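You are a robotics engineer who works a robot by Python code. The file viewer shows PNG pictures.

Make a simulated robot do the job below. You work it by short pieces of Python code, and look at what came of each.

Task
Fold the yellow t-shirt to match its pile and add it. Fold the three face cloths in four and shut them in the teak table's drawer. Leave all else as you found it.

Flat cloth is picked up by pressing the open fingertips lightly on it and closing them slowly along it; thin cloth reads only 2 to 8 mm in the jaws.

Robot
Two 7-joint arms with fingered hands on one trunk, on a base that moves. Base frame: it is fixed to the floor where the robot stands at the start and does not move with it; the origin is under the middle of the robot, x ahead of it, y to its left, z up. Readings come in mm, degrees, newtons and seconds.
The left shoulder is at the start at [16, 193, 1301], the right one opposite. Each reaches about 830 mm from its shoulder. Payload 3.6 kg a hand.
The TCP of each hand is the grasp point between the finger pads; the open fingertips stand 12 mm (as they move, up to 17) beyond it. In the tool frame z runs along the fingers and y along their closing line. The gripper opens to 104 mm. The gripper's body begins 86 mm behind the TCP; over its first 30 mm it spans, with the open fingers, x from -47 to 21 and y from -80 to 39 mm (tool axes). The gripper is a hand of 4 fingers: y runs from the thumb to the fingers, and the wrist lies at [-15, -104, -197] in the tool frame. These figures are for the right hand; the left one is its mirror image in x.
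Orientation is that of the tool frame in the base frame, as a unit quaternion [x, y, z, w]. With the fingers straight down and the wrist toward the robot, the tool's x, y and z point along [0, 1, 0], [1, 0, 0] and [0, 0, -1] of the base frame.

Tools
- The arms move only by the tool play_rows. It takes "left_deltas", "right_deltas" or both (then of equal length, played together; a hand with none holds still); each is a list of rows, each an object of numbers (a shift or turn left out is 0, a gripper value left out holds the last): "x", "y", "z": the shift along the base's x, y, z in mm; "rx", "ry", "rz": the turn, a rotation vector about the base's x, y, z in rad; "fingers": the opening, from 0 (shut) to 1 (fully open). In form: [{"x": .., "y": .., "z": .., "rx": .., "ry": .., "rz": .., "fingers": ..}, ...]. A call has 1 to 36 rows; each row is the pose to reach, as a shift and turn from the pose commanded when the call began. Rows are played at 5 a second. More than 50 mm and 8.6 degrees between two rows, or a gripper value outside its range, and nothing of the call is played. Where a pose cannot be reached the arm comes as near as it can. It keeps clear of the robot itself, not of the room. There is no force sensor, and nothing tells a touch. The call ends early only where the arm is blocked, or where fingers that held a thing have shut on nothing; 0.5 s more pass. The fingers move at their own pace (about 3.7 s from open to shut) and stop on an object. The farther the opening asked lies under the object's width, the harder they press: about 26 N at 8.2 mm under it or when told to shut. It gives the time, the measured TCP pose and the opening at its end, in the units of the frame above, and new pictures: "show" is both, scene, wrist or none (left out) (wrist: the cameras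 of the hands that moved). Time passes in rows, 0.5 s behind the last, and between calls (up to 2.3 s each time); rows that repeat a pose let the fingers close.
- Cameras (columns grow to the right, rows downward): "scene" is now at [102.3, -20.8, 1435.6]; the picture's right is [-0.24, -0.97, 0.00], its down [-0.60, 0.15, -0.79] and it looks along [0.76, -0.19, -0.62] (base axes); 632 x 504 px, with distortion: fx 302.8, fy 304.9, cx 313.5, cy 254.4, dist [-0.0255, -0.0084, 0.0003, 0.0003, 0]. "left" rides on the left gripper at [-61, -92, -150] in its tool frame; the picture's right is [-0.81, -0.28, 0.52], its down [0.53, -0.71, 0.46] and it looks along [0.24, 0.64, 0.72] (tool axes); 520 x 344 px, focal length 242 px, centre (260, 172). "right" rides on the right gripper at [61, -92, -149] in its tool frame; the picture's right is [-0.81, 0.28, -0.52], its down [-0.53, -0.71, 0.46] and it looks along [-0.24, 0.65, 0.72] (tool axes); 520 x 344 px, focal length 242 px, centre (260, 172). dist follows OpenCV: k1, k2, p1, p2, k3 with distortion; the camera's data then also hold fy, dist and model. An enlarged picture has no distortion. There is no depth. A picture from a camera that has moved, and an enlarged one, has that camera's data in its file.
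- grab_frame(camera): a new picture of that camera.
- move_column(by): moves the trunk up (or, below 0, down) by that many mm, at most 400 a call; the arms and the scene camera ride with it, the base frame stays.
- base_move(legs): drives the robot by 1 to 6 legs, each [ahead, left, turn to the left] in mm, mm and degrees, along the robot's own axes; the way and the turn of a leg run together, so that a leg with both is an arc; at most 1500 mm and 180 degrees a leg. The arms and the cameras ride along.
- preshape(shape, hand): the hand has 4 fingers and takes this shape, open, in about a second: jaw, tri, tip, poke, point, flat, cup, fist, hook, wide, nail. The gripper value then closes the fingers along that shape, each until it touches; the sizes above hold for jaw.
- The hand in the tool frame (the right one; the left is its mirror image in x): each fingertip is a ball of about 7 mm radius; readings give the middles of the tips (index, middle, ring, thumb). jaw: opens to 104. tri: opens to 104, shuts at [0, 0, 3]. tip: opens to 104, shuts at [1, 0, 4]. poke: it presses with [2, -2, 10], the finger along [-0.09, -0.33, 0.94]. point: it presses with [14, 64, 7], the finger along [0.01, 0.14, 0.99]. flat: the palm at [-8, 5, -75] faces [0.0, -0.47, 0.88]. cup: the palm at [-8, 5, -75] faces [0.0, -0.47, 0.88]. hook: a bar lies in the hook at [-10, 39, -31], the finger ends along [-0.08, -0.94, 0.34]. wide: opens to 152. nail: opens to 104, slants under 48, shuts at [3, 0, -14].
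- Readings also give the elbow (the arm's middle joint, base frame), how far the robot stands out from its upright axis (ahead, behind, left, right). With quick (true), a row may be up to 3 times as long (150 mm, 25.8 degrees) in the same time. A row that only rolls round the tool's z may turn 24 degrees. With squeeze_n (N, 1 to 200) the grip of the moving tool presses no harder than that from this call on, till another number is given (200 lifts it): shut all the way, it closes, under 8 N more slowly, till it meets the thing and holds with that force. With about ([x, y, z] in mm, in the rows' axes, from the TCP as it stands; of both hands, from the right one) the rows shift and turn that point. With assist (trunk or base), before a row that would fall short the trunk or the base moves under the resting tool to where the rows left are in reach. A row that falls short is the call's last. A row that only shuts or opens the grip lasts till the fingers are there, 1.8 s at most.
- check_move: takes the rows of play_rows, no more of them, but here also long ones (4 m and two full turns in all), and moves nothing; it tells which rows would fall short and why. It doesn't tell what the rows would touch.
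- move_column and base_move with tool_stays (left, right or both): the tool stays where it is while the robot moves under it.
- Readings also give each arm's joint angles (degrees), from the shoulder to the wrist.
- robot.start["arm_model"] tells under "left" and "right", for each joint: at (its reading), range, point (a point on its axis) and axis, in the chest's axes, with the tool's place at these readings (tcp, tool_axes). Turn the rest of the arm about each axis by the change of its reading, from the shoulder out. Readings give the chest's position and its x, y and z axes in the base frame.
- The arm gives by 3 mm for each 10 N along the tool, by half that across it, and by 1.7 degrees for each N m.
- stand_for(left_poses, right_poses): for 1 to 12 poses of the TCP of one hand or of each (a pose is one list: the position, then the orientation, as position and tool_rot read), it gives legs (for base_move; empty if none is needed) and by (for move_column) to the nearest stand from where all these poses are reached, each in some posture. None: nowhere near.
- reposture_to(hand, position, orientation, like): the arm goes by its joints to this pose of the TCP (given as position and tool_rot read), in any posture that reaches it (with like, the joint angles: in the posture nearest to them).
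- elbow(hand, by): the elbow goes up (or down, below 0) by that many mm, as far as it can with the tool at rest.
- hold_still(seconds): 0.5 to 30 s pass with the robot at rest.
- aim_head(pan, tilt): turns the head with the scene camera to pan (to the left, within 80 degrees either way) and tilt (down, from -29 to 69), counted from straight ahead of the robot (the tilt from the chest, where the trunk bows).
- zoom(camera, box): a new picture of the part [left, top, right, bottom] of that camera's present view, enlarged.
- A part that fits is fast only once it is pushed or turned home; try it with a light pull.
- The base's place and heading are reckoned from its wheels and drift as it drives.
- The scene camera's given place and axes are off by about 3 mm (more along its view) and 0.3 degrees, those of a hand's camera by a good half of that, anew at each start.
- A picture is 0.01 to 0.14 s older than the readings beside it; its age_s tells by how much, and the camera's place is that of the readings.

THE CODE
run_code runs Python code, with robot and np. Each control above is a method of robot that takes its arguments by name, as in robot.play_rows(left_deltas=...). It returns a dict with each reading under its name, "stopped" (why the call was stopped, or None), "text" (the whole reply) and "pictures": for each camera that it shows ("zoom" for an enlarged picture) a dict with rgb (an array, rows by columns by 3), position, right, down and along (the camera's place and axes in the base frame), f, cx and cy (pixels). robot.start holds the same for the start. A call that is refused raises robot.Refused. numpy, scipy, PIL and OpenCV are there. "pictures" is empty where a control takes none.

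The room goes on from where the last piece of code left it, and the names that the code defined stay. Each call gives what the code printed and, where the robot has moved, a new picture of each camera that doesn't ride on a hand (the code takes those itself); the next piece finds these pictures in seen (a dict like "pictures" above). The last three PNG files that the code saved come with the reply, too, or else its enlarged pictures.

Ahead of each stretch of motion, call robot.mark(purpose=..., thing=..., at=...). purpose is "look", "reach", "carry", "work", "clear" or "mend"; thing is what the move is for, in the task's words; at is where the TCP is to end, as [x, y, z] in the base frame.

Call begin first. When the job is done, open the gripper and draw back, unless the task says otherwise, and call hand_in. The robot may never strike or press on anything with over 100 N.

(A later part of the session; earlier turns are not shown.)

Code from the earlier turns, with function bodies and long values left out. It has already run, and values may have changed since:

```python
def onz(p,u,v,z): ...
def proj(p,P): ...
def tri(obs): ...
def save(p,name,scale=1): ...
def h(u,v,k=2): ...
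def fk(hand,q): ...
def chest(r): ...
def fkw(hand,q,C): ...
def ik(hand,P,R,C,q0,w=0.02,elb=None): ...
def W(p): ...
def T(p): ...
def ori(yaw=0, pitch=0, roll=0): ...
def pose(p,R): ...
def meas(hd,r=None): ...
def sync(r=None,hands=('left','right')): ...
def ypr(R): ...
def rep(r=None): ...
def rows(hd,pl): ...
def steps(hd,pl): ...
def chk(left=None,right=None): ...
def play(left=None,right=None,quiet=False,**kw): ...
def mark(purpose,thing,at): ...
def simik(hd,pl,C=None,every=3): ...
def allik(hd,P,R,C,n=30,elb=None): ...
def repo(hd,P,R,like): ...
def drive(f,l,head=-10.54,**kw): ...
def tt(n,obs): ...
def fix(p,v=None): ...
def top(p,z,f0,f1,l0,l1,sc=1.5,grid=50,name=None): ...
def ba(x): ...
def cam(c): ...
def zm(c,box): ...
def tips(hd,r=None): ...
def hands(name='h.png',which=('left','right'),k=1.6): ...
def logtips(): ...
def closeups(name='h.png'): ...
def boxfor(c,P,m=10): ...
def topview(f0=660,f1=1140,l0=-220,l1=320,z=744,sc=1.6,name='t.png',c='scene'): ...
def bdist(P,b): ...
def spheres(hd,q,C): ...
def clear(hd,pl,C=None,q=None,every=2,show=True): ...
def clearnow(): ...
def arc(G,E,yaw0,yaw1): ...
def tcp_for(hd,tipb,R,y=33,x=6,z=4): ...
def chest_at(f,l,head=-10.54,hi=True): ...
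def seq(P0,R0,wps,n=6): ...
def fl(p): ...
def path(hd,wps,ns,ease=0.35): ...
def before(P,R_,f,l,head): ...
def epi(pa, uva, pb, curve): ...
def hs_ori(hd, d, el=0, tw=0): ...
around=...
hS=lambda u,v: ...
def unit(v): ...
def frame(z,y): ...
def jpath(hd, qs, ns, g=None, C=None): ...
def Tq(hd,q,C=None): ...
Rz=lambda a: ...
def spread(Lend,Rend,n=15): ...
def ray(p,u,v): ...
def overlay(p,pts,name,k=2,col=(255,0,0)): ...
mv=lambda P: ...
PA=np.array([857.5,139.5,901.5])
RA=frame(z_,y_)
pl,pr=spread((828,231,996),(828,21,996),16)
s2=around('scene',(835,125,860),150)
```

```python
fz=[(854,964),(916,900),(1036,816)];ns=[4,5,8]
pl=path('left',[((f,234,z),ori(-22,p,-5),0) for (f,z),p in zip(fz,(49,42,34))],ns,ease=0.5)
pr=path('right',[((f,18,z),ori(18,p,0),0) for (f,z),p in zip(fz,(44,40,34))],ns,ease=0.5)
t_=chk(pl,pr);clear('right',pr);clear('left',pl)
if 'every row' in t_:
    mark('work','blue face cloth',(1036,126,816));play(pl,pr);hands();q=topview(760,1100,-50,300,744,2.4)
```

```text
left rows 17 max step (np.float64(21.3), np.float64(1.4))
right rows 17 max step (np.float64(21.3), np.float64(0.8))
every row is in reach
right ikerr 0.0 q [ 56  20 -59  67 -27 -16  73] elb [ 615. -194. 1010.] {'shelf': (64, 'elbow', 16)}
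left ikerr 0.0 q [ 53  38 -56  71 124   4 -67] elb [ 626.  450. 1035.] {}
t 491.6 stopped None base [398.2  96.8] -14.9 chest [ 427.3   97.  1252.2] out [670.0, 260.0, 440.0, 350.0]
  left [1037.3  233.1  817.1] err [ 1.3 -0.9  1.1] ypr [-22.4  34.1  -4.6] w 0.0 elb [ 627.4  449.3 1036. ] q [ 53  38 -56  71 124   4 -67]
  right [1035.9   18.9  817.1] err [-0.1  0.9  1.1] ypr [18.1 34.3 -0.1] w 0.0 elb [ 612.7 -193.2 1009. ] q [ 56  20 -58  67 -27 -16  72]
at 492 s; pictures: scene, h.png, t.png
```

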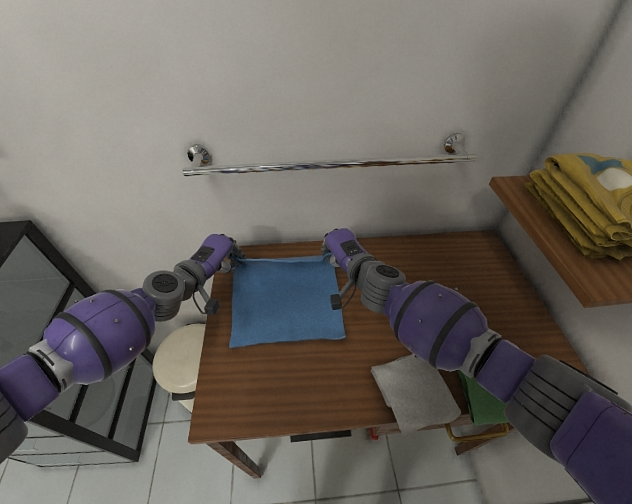

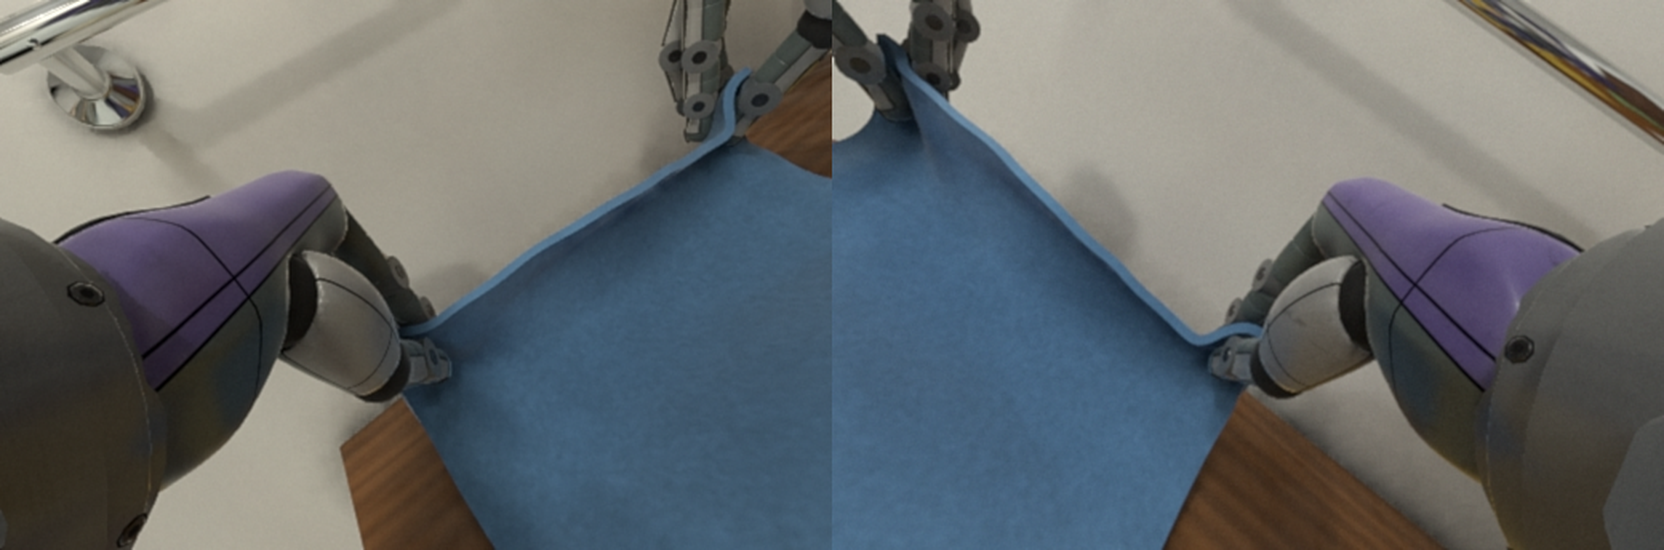

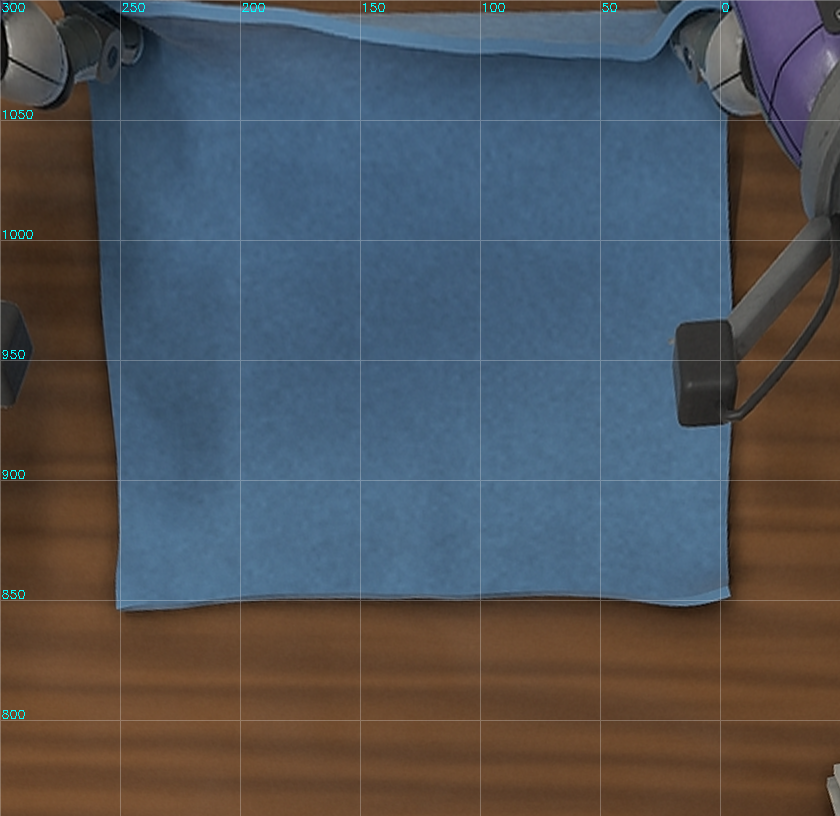

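```python
RLf=ori(-22,44,0);RRf=ori(20,44,0)
pl=path('left',[((986,233,836),None,0),((922,231,816),RLf,0),((875,229,767),None,0)],[4,4,5],ease=0.7)
pr=path('right',[((986,17,836),None,0),((922,15,816),RRf,0),((875,13,767),None,0)],[4,4,5],ease=0.7)
t_=chk(pl,pr);clear('right',pr);clear('left',pl)
if 'every row' in t_:
    mark('work','blue face cloth',(875,121,767));play(pl,pr);hands();q=topview(760,1040,-50,300,748,2.6)
```

```text
left rows 13 max step (np.float64(18.1), np.float64(2.8))
right rows 13 max step (np.float64(18.1), np.float64(2.5))
every row is in reach
right ikerr 0.0 q [ 25  27 -48  86 -98 -20 125] elb [ 467. -224.  961.] {'shelf': (61, 'fore', 2), 'table': (32, 'wrist', 12)}
left ikerr 0.0 q [ 32  47 -66  90  91  38 -43] elb [ 536.  491. 1020.] {'table': (33, 'wrist', 12)}
t 494.6 stopped None base [398.2  96.8] -14.9 chest [ 427.    97.  1252.1] out [510.0, 260.0, 470.0, 260.0]
  left [875.4 228.1 767.4] err [ 0.4 -0.9  0.4] ypr [-22.1  44.1   0.4] w 0.0 elb [ 522.   485.7 1011. ] q [ 28  45 -59  90  88  35 -44]
  right [874.4  13.8 767.7] err [-0.6  0.8  0.7] ypr [20.1 44.1 -0.1] w 0.0 elb [ 408.2 -100.   933. ] q [ 11   2 -10  86 -73  15  70]
at 495 s; pictures: scene, h.png, t.png
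```

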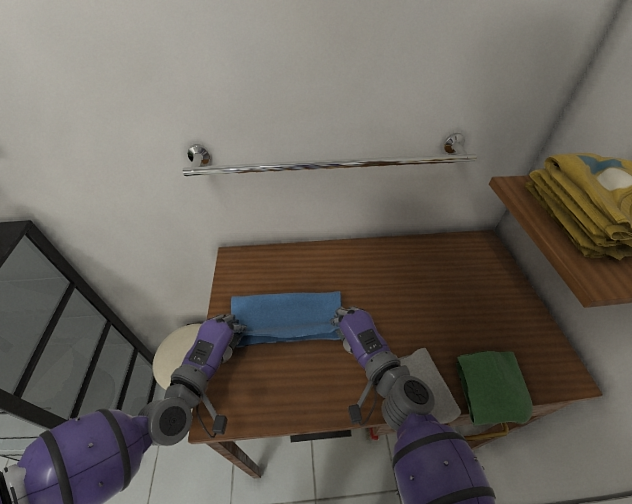

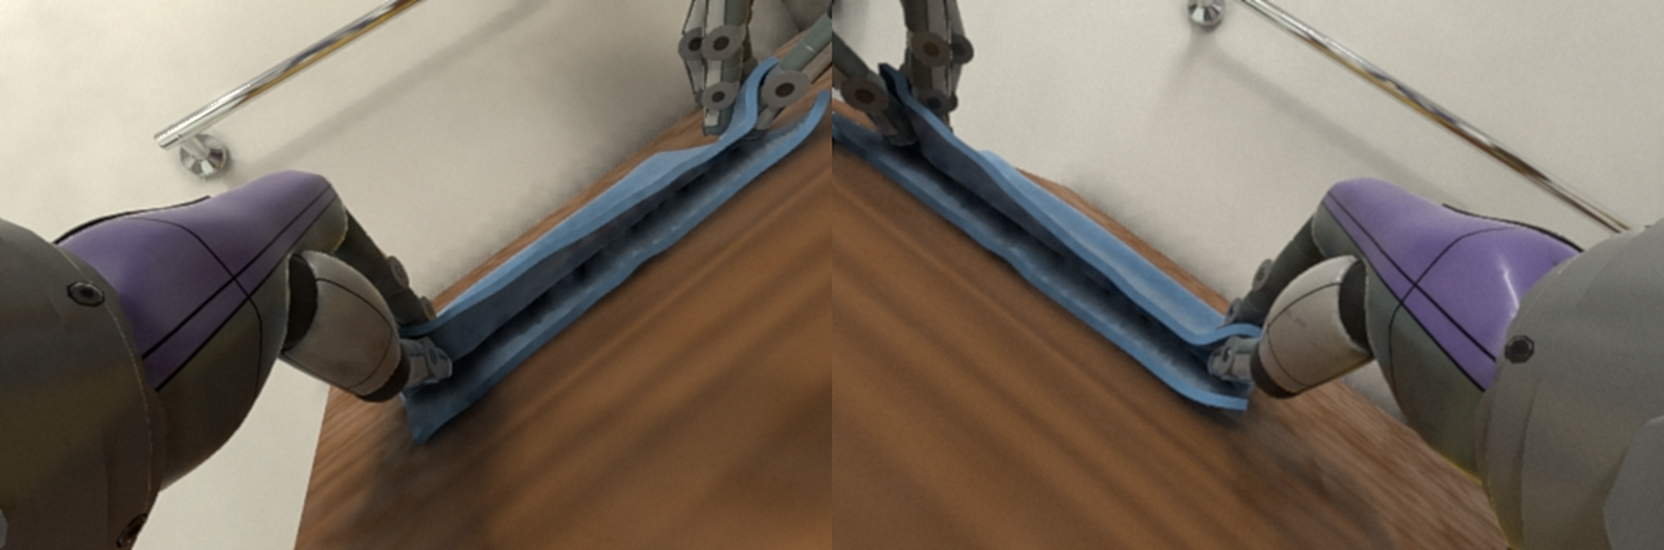

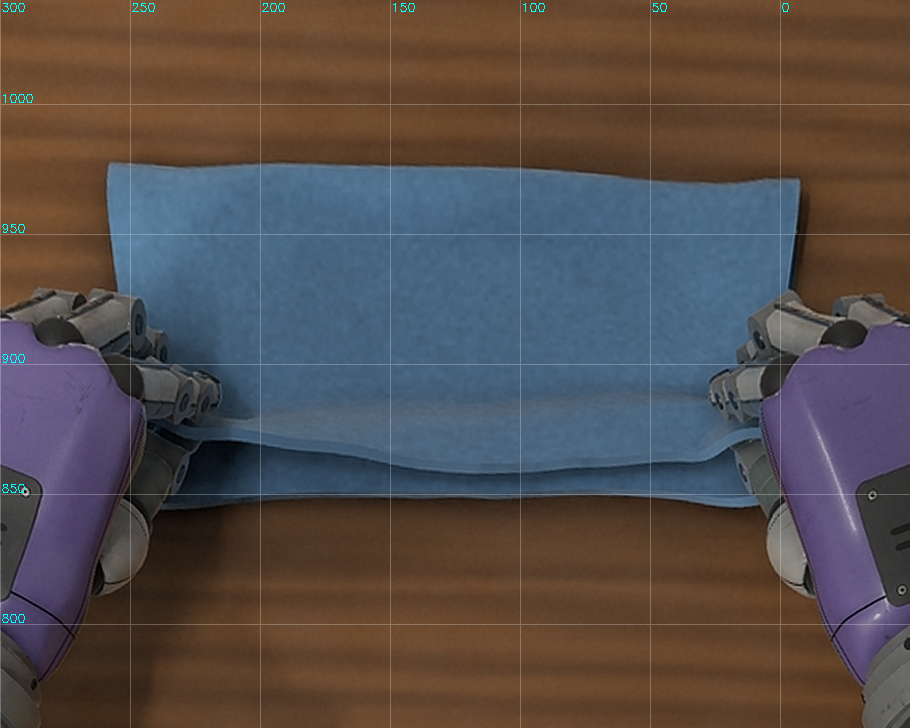

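```python
pl=path('left',[((876,230,767),None,0.16),((834,249,773),None,0.22),((790,285,850),ori(-30,46,-5),0.22)],[4,3,6],ease=0.6)
pr=path('right',[((876,12,767),None,0.16),((834,-4,774),None,0.22),((790,-25,850),ori(10,36,0),0.3)],[4,3,6],ease=0.6)
t_=chk(pl,pr);simik('right',pr)
if 'every row' in t_:
    mark('clear','blue face cloth',pr[-1][0]);play(pl,pr);q=topview(600,1040,-400,300,748,1.7);hands()
```

```text
left rows 13 max step (np.float64(19.8), np.float64(2.0))
right rows 13 max step (np.float64(19.4), np.float64(2.1))
every row is in reach
0 [ 11.   2. -10.  86. -73.  15.  70.] 0.0 elb [ 409.2 -100.2  932.7]
3 [ 11.   2. -10.  86. -73.  15.  71.] 0.0 elb [ 410.  -100.8  932.6]
6 [  3.   5.  -9.  94. -72.  15.  72.] 0.0 elb [ 367.4 -113.5  938.9]
9 [  3.  26. -29. 110. -57. -15.  74.] 0.0 elb [ 363.6 -218.3  964.6]
12 [  4.  34. -34. 123. -43. -34.  64.] 0.0 elb [ 369.2 -252.6  980.7]
t 498.7 stopped None base [398.2  96.8] -14.9 chest [ 427.4   96.9 1251.5] out [440.0, 260.0, 550.0, 440.0]
  left [790.3 284.  850.3] err [ 0.3 -1.   0.3] ypr [-29.9  45.7  -5.2] w 22.4 elb [ 495.5  573.3 1121. ] q [ 20  71 -61 110  74  40 -22]
  right [789.8 -24.8 851. ] err [-0.2  0.2  1. ] ypr [10.2 35.9  0.1] w 31.5 elb [ 382.6 -268.5  987. ] q [  7  37 -39 123 -45 -36  70]
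at 499 s; pictures: scene, t.png, h.png
```

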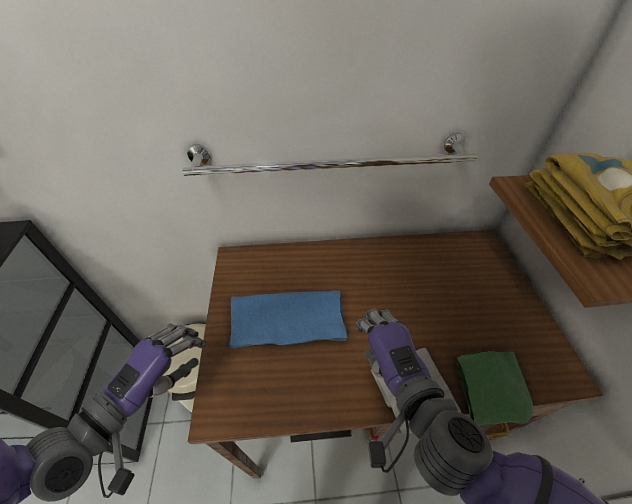

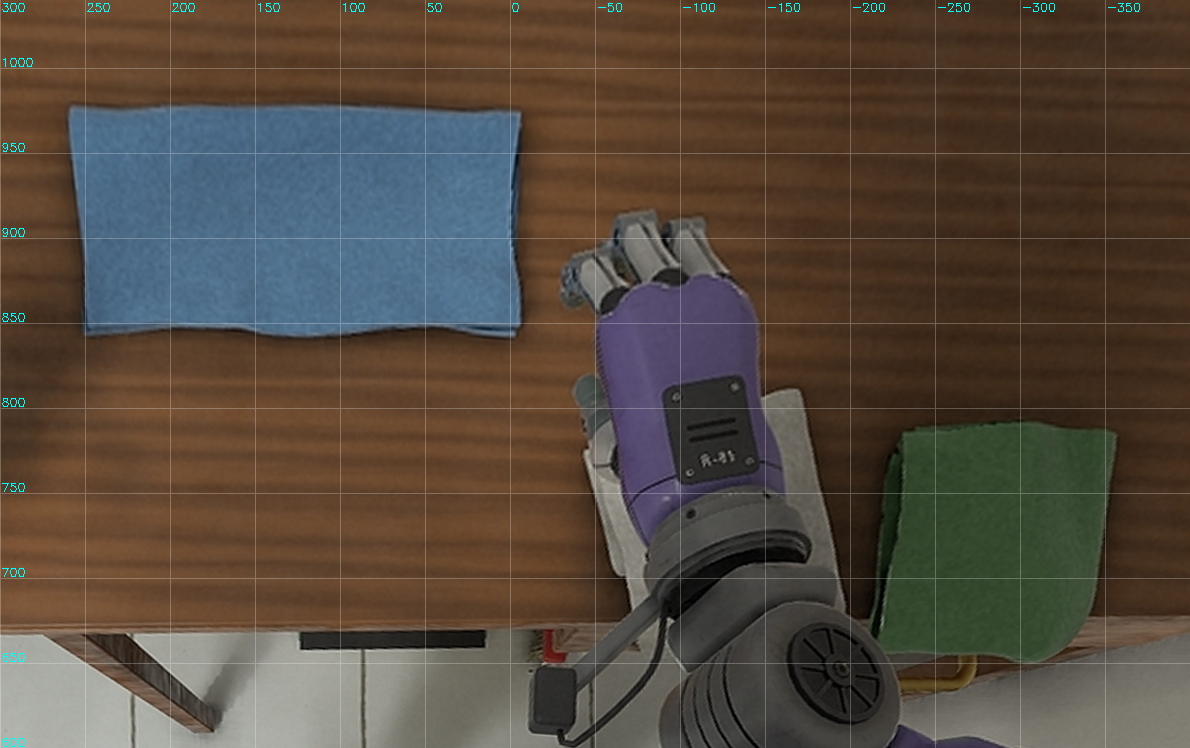

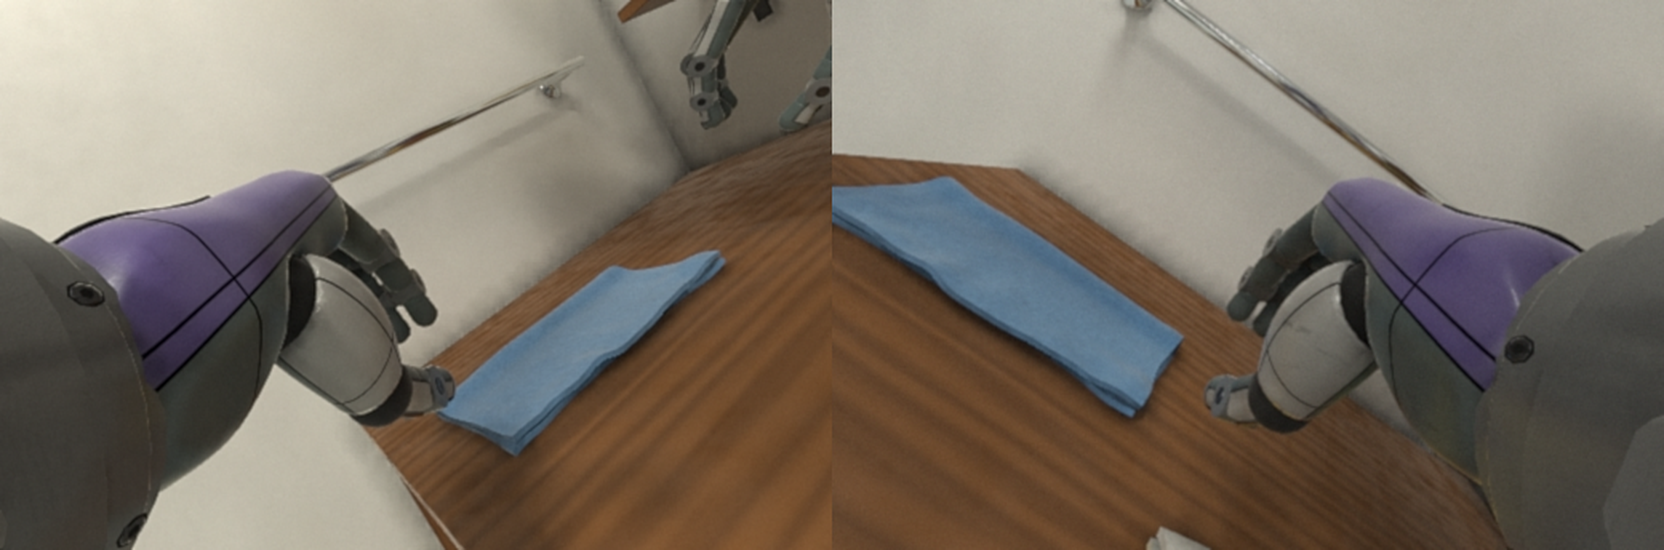

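```python
RP=ori(90,1.5,0);PM=np.array([910,123.5,754.3])
pr=path('right',[((855,55,825),ori(48,8,0),0.5),(PM+[0,0,14],RP,0.55)],[7,7],ease=0.6)
pr+=[(PM+[0,0,5],RP,0.55),(PM,RP,0.55)]
t_=chk(None,pr);clear('right',pr)
def laypath(end,yaw,start):
    d=np.array([np.cos(np.radians(yaw)),np.sin(np.radians(yaw)),0]);e=np.array(end,float)
    return [(e+d*185+[0,0,98],ori(yaw+8,22),0),(e+d*140+[0,0,66],ori(yaw,32),0),(e+d*72+[0,0,27],ori(yaw,42),0),(e,ori(yaw,48),0)]
for yaw,l_ in [(22,35),(30,40)]:
    wp=[(PM+[0,0,14],RP,0.5),(PM+[0,0,114],ori(86,2),0)]+laypath((678,l_,766),yaw,None)
    p2=path('right',wp,[12,4,8,3,4,5]);chk(None,p2);clear('right',p2)
```

```text
right rows 16 max step (np.float64(18.2), np.float64(6.7))
every row is in reach
right ikerr 0.0 q [ 73   3 -72  39  94 -55 -78] elb [ 686. -105. 1062.] {'shelf': (16, 'elbow', 8), 'table': (38, 'knuckle', 15)}
right rows 36 max step (np.float64(34.4), np.float64(7.4))
every row is in reach
right ikerr 0.0 q [   3   37  -58  101 -114  -42  130] elb [ 357. -260.  988.] {'shelf': (14, 'elbow', 18), 'table': (55, 'knuckle', 10)}
right rows 36 max step (np.float64(34.4), np.float64(7.2))
every row is in reach
right ikerr 0.0 q [-15  17 -20 100 -21  25  20] elb [ 274. -165.  983.] {'shelf': (14, 'fore', 6), 'table': (55, 'knuckle', 10)}
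at 499 s; pictures: scene
```

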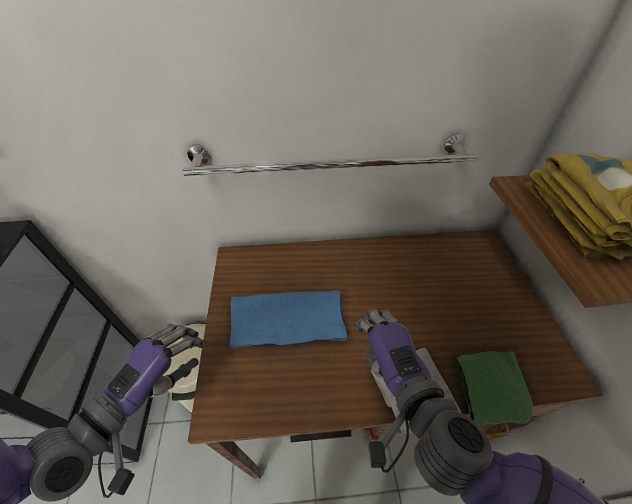

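```python
for w in [((850,95,822),ori(38,14,0)),((865,110,815),ori(36,18,0)),((875,100,805),ori(42,16,0))]:
    pr=path('right',[(*w,0.5),(PM+[0,0,14],RP,0.55)],[7,8],ease=0.6);print(steps('right',pr));clear('right',pr,every=1)
```

```text
(np.float64(24.9), np.float64(6.7))
right ikerr 0.0 q [ 75   6 -77  44  98 -54 -74] elb [ 691. -119. 1070.] {'shelf': (16, 'elbow', 9), 'table': (52, 'knuckle', 14)}
(np.float64(29.7), np.float64(7.0))
right ikerr 0.0 q [ 77   6 -83  44 104 -52 -75] elb [ 696. -121. 1077.] {'shelf': (14, 'elbow', 9), 'table': (52, 'knuckle', 14)}
(np.float64(29.1), np.float64(6.3))
right ikerr 0.0 q [ 79   6 -87  44 108 -50 -75] elb [ 699. -122. 1082.] {'shelf': (12, 'elbow', 8), 'table': (52, 'knuckle', 14)}
at 499 s; pictures: none, as the robot has not moved
```

```python
pr=path('right',[((850,70,822),ori(42,12,0),0.5),(PM+[0,0,14],RP,0.54)],[7,8],ease=0.6)
pr+=[(PM+[0,0,5],RP,0.54),(PM,RP,0.54)]
pc=[(PM,RP,float(g)) for g in np.linspace(0.54,0,11)[1:]]
t_=chk(None,pr)
if 'every row' in t_:
    mark('reach','blue face cloth',PM);r=play(None,pr);print(tips('right').round(1))
    if not r['stopped']:
        mark('work','blue face cloth',PM);play(None,pc);print(tips('right').round(1))
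        save(around('left',PM,110),'h.png',2);save(around('scene',PM,150),'s.png',1.5)
```

```text
right rows 17 max step (np.float64(19.9), np.float64(6.1))
every row is in reach
t 502.6 stopped None base [398.2  96.8] -14.9 chest [ 426.5   96.9 1252.2] out [580.0, 260.0, 550.0, 260.0]
  left [790.1 284.  850.2] err [ 0.1 -1.   0.2] ypr [-29.9  45.8  -5. ] w 22.4 elb [ 495.5  573.3 1121. ] q [ 20  71 -61 110  74  40 -22]
  right [910.  124.7 757. ] err [-0.   1.2  2.7] ypr [90.1  1.7  0.2] w 55.1 elb [ 695.4 -107.6 1077. ] q [ 77   4 -84  38 108 -51 -79]
[[903.2 159.2 754.5]
 [920.7 160.4 753.9]
 [937.8 159.7 756.6]
 [910.2  89.1 753.3]]
t 506.3 stopped None base [398.2  96.8] -14.9 chest [ 426.9   97.  1252.1] out [580.0, 260.0, 550.0, 260.0]
  left [790.3 284.1 850.2] err [ 0.3 -0.9  0.2] ypr [-29.9  45.8  -5. ] w 22.4 elb [ 495.5  573.3 1121. ] q [ 20  71 -61 110  74  40 -22]
  right [909.7 124.5 756.7] err [-0.3  1.   2.4] ypr [90.1  1.8  0.1] w 13.3 elb [ 694.6 -108.8 1075.9] q [ 77   4 -84  39 108 -51 -79]
[[903.6 140.5 753.5]
 [919.8 138.8 754.3]
 [937.9 135.7 756.1]
 [907.3 119.7 756.5]]
at 507 s; pictures: scene, h.png, s.png
```

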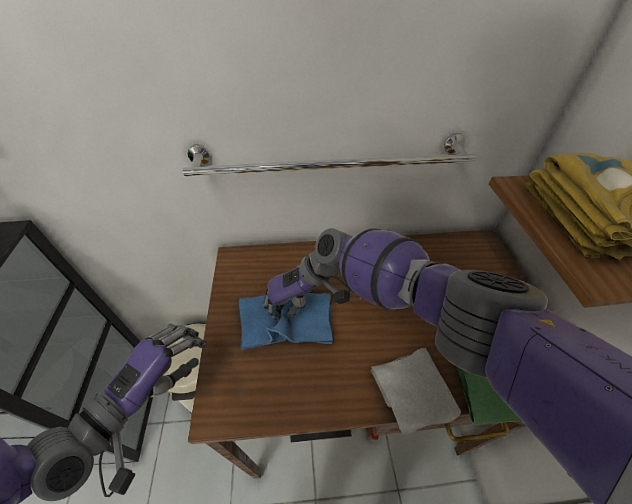

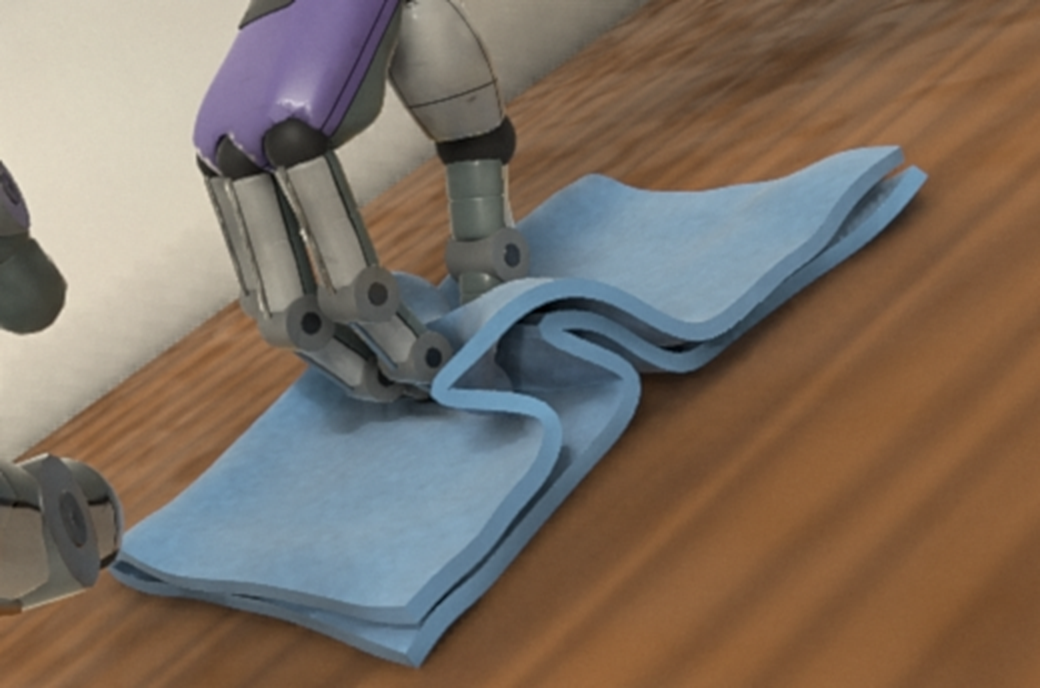

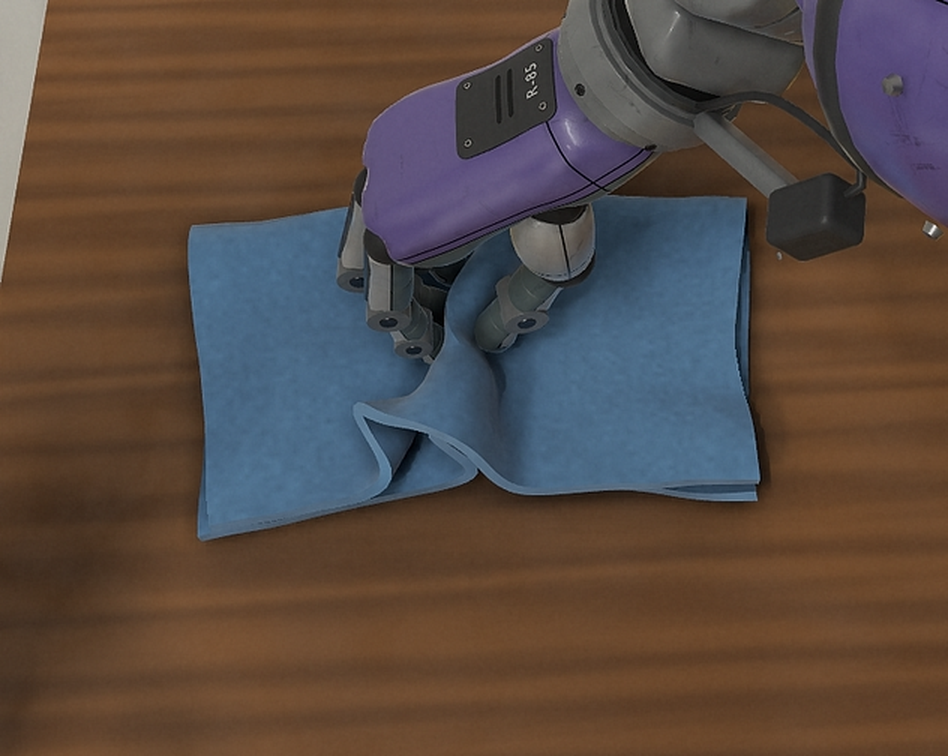

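```python
wp=[((909,126,868),ori(87,2,0),0),((880,140,874),ori(52,14,0),0)]+laypath((676,38,766),24,None)
pr=path('right',wp,[7,6,4,4,5,6],ease=0.7)
t_=chk(None,pr);clear('right',pr,every=1)
if 'every row' in t_ and steps('right',pr)[1]<8.6:
    mark('work','blue face cloth',pr[-1][0]);r=play(None,pr[:5]);save(around('left',PM+[0,0,45],110),'h.png',1.8)
```

```text
right rows 32 max step (np.float64(22.6), np.float64(6.2))
every row is in reach
right ikerr 0.0 q [   4   38  -59  100 -115  -41  131] elb [ 362. -264.  990.] {'shelf': (14, 'elbow', 12), 'table': (48, 'knuckle', 0)}
t 508.1 stopped None base [398.2  96.8] -14.9 chest [ 427.    96.8 1252.1] out [580.0, 260.0, 550.0, 310.0]
  left [790.4 284.  850.1] err [ 0.4 -1.   0.1] ypr [-29.9  45.8  -5. ] w 22.4 elb [ 495.5  573.3 1121. ] q [ 20  71 -61 110  74  40 -22]
  right [908.9 125.4 846.8] err [-0.6  0.5  1.2] ypr [87.7  1.9 -0.1] w 10.3 elb [ 709.9 -169.  1122. ] q [ 87  15 -89  64 104 -49 -57]
at 508 s; pictures: scene, h.png
```

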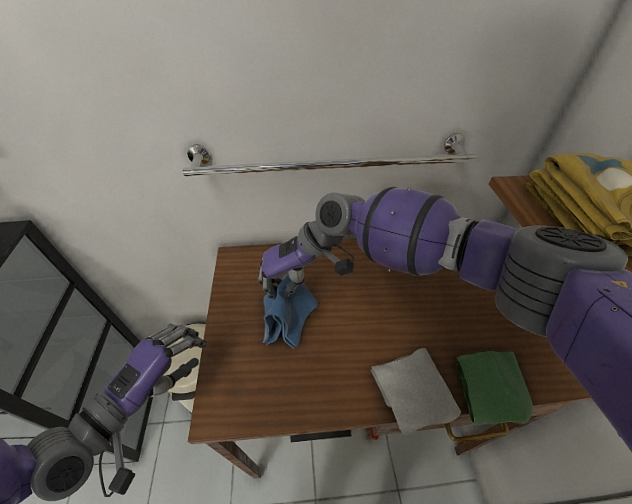

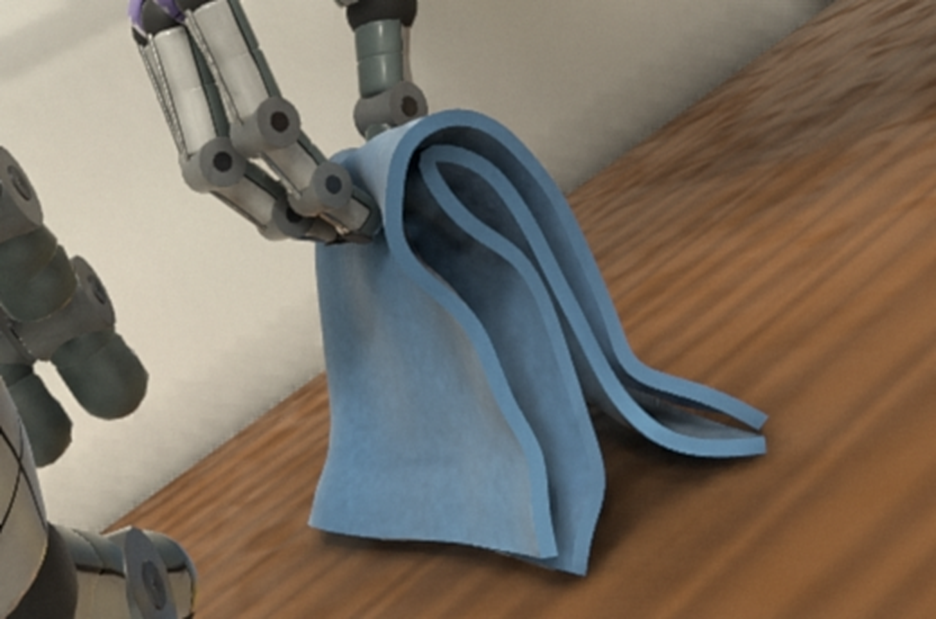

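```python
e=np.array([676,38,766.]);d=np.array([np.cos(np.radians(24)),np.sin(np.radians(24)),0])
wp=[((905,138,878),ori(72,6,0),0),(e+d*232+[0,0,112],ori(36,24),0),(e+d*170+[0,0,74],ori(24,36),0),(e+d*85+[0,0,28],ori(22,44),0),(e,ori(22,48),0)]
pr=path('right',wp,[3,6,4,6,6],ease=0.5)
t_=chk(None,pr);clear('right',pr,every=1)
if 'every row' in t_ and steps('right',pr)[1]<8.6:
    play(None,pr);save(zm('right',[150,150,330,295]),'h.png',1.8);q=topview(600,880,-200,170,752,2.8)
```

```text
right rows 25 max step (np.float64(22.6), np.float64(6.7))
every row is in reach
right ikerr 0.0 q [-21  -5  -4 100 -51  34  37] elb [249. -56. 994.] {'shelf': (13, 'elbow', 5), 'table': (57, 'knuckle', 24)}
t 513.8 stopped None base [398.2  96.8] -14.9 chest [ 427.1   97.  1251.8] out [420.0, 260.0, 550.0, 440.0]
  left [790.4 284.  850.2] err [ 0.4 -1.   0.2] ypr [-29.9  45.8  -5. ] w 22.4 elb [ 495.5  573.3 1121. ] q [ 20  71 -61 110  74  40 -22]
  right [675.4  38.6 767.2] err [-0.6  0.6  1.2] ypr [22.1 47.9  0.1] w 6.5 elb [ 359.7 -260.6  988. ] q [   4   37  -59  101 -113  -43  129]
at 514 s; pictures: scene, h.png, t.png
```

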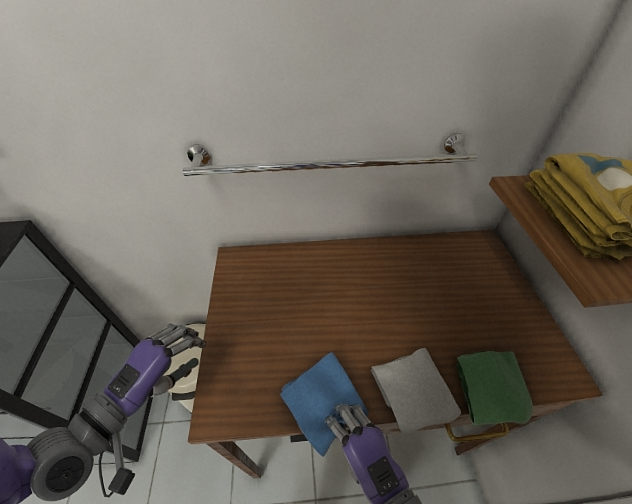

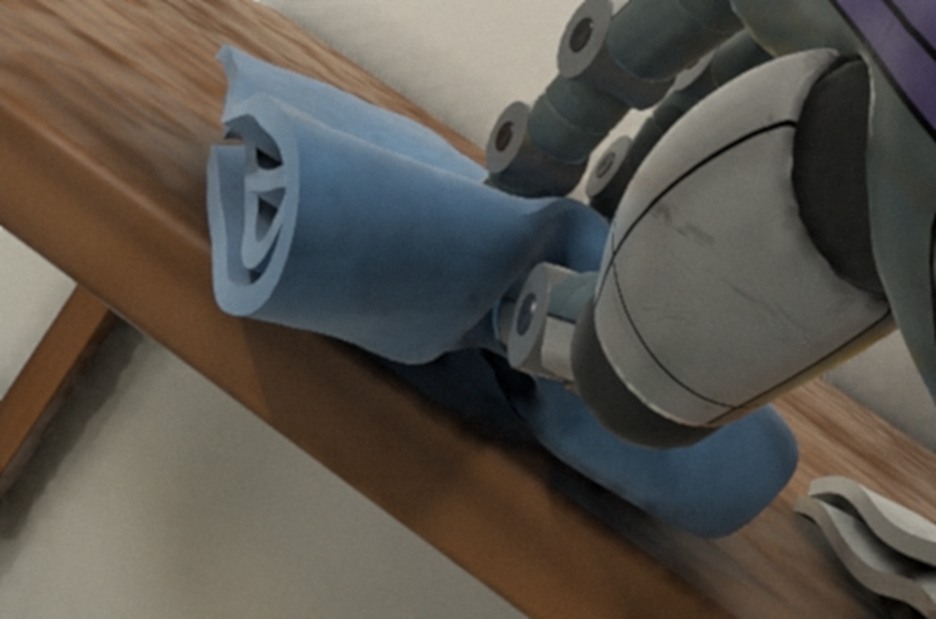

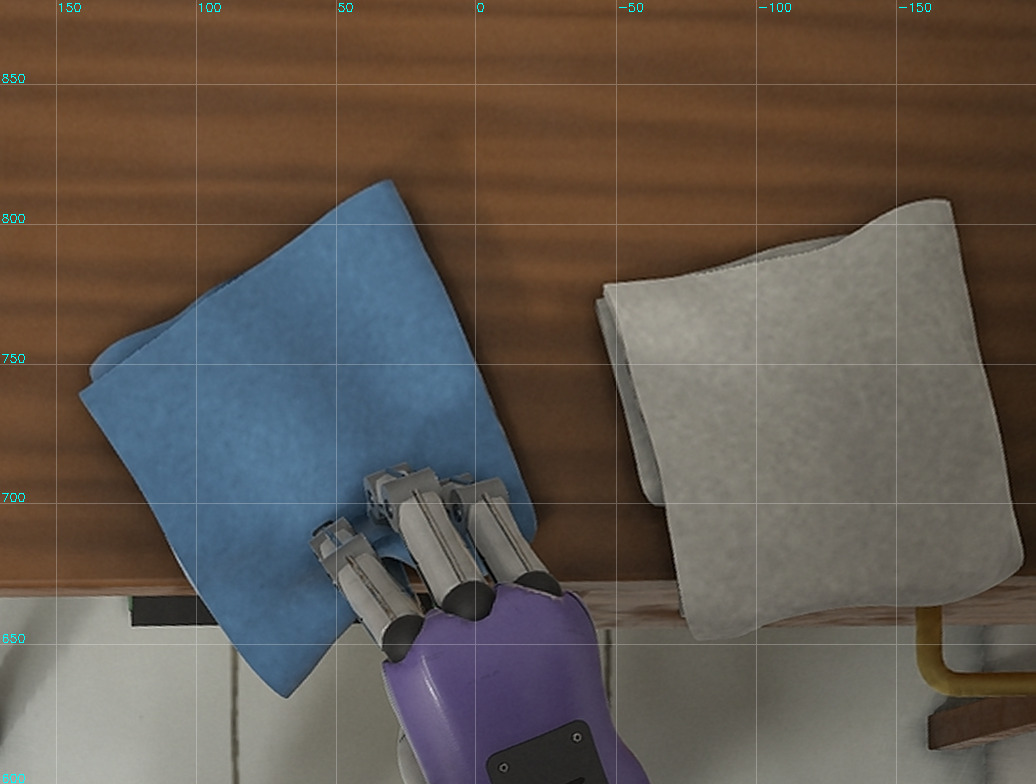

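```python
pr=path('right',[(e-d*7+[0,0,-2],None,0.12),(e-d*12+[0,0,-4],None,0.26),(e-d*48+[0,-4,0],None,0.3),(e-d*62+[0,-30,40],ori(18,46),0.36)],[2,3,3,3],ease=0.7)
t_=chk(None,pr)
if 'every row' in t_:
    mark('clear','blue face cloth',pr[-1][0]);play(None,pr);q=topview(600,880,-400,170,752,2.4);save(cam('right'),'h.png',2.2)
```

```text
right rows 11 max step (np.float64(22.4), np.float64(1.5))
every row is in reach
t 516.5 stopped None base [398.2  96.8] -14.9 chest [ 427.1   97.  1251.8] out [420.0, 260.0, 550.0, 490.0]
  left [790.4 284.  850.1] err [ 0.4 -1.   0.1] ypr [-29.9  45.8  -5. ] w 22.4 elb [ 495.4  573.3 1120. ] q [ 20  71 -61 110  74  40 -22]
  right [618.2 -16.8 806.8] err [-1.2  0.4  0.8] ypr [17.9 46.   0.3] w 36.5 elb [ 326.3 -310.6 1042. ] q [  -8   50  -57  114 -110  -51  125]
at 517 s; pictures: scene, t.png, h.png
```

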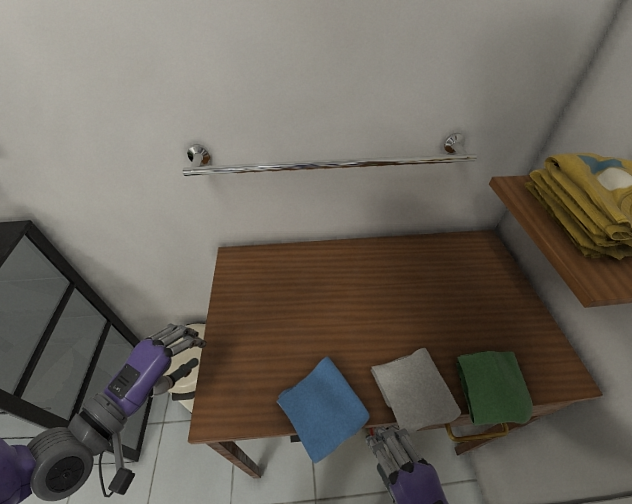

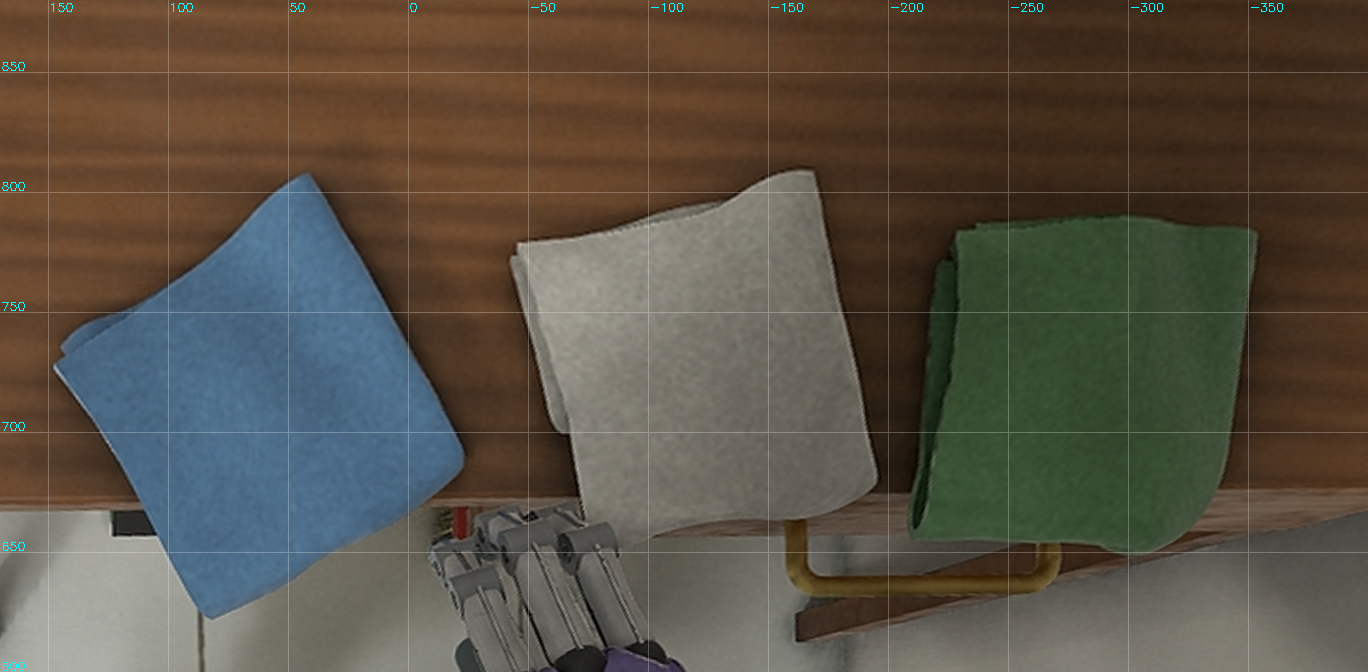

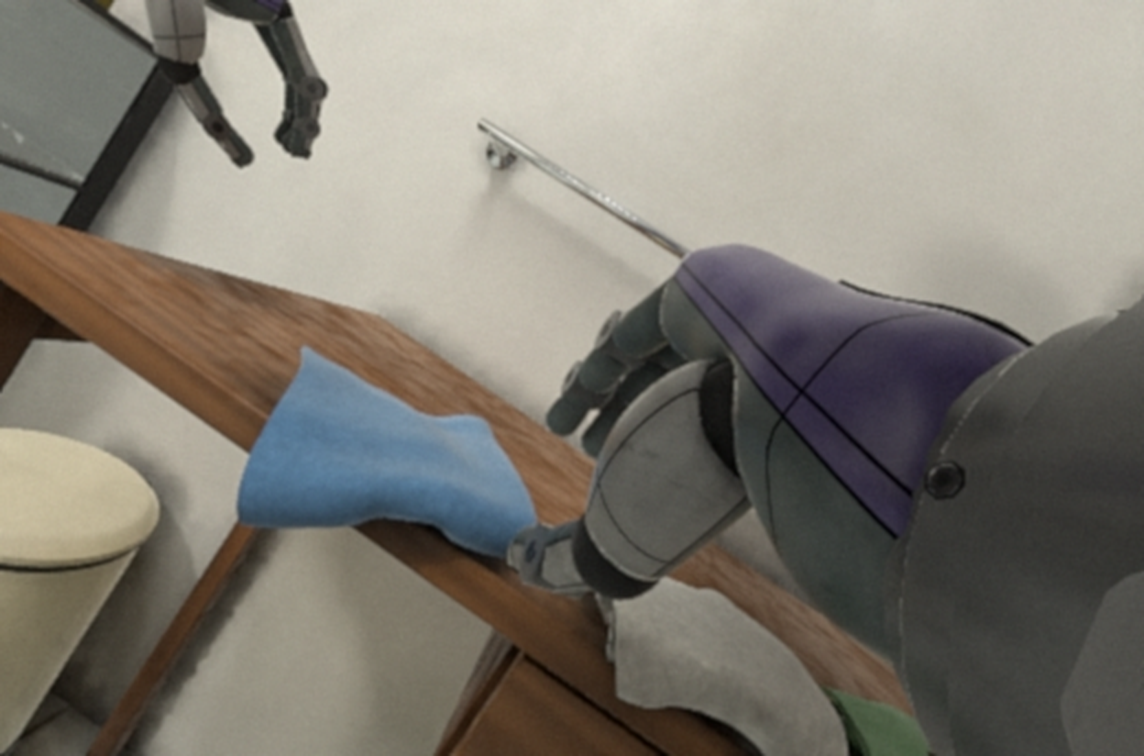

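```python
hA=around('scene',(645,-242,690),90);qA=q;save(hA,'s.png',1.5)
mark('reach','drawer',(600,-242,690));drive(115,50,-14.9)
p=cam('scene');save(p,'h.png',2)
```

```text
t 518.7 stopped None base [113.2  56.6] -14.9 chest [ 144.4   52.8 1251.9] out [420.0, 260.0, 550.0, 490.0]
  left [508.5 237.6 849.8] err [0. 0. 0.] ypr [-30.1  45.8  -5.2] w 22.4 elb [ 215.   528.2 1121. ] q [ 20  71 -61 110  74  40 -22]
  right [335.6 -61.8 806.7] err [0. 0. 0.] ypr [17.7 45.9  0.2] w 36.5 elb [  40.4 -353.6 1041. ] q [  -7   49  -57  114 -110  -51  125]
at 519 s; pictures: scene, s.png, h.png
```

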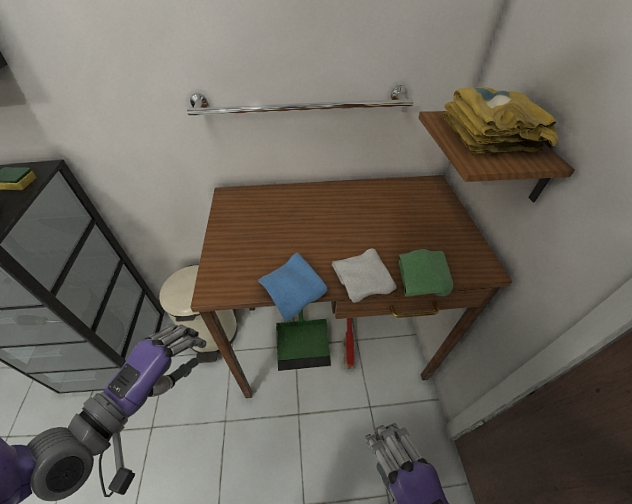

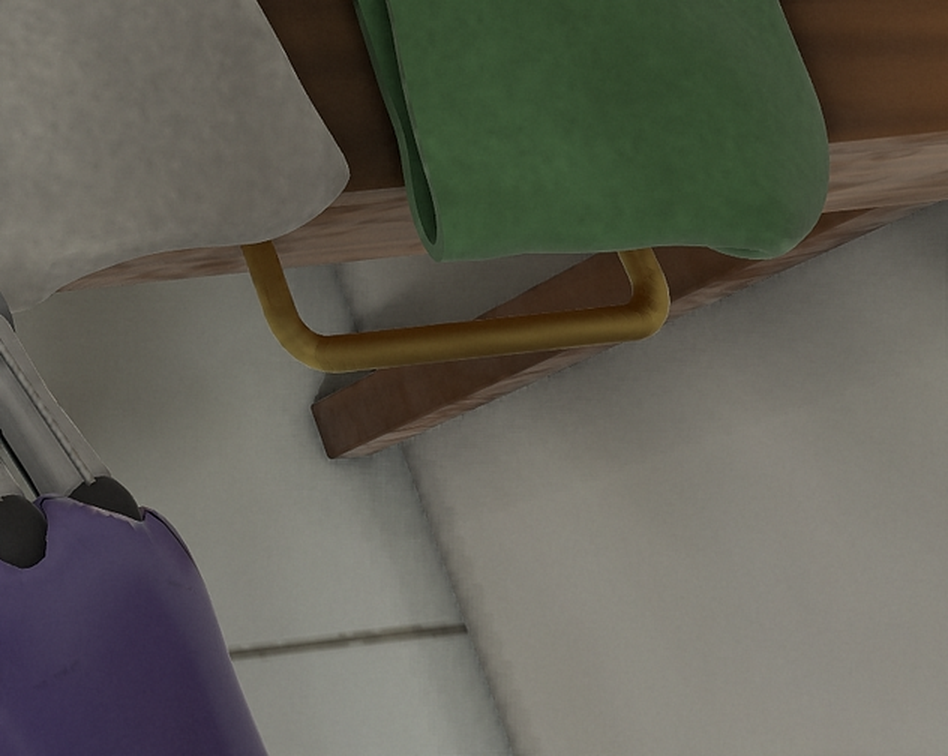

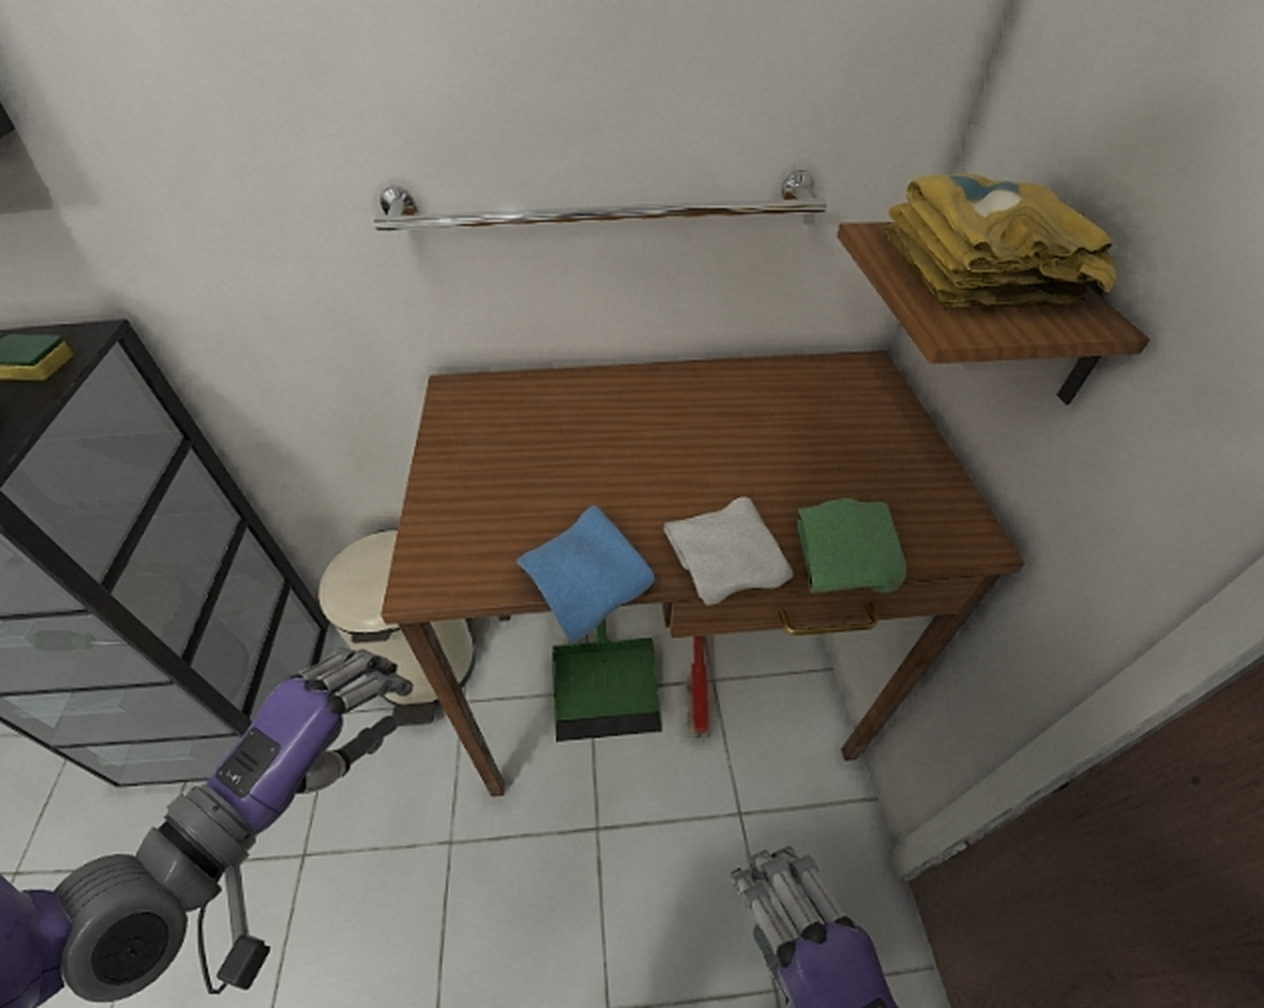

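```python
q=topview(600,880,-520,330,741.5,1.7)
hB=zm('scene',boxfor('scene',[[640,-50,620],[680,-470,745],[680,-50,745],[640,-470,620]],3));save(hB,'s.png',2.2)
save(around('scene',(880,-410,1080),150),'h.png',1.8)
```

```text
at 519 s; pictures: t.png, s.png, h.png
```

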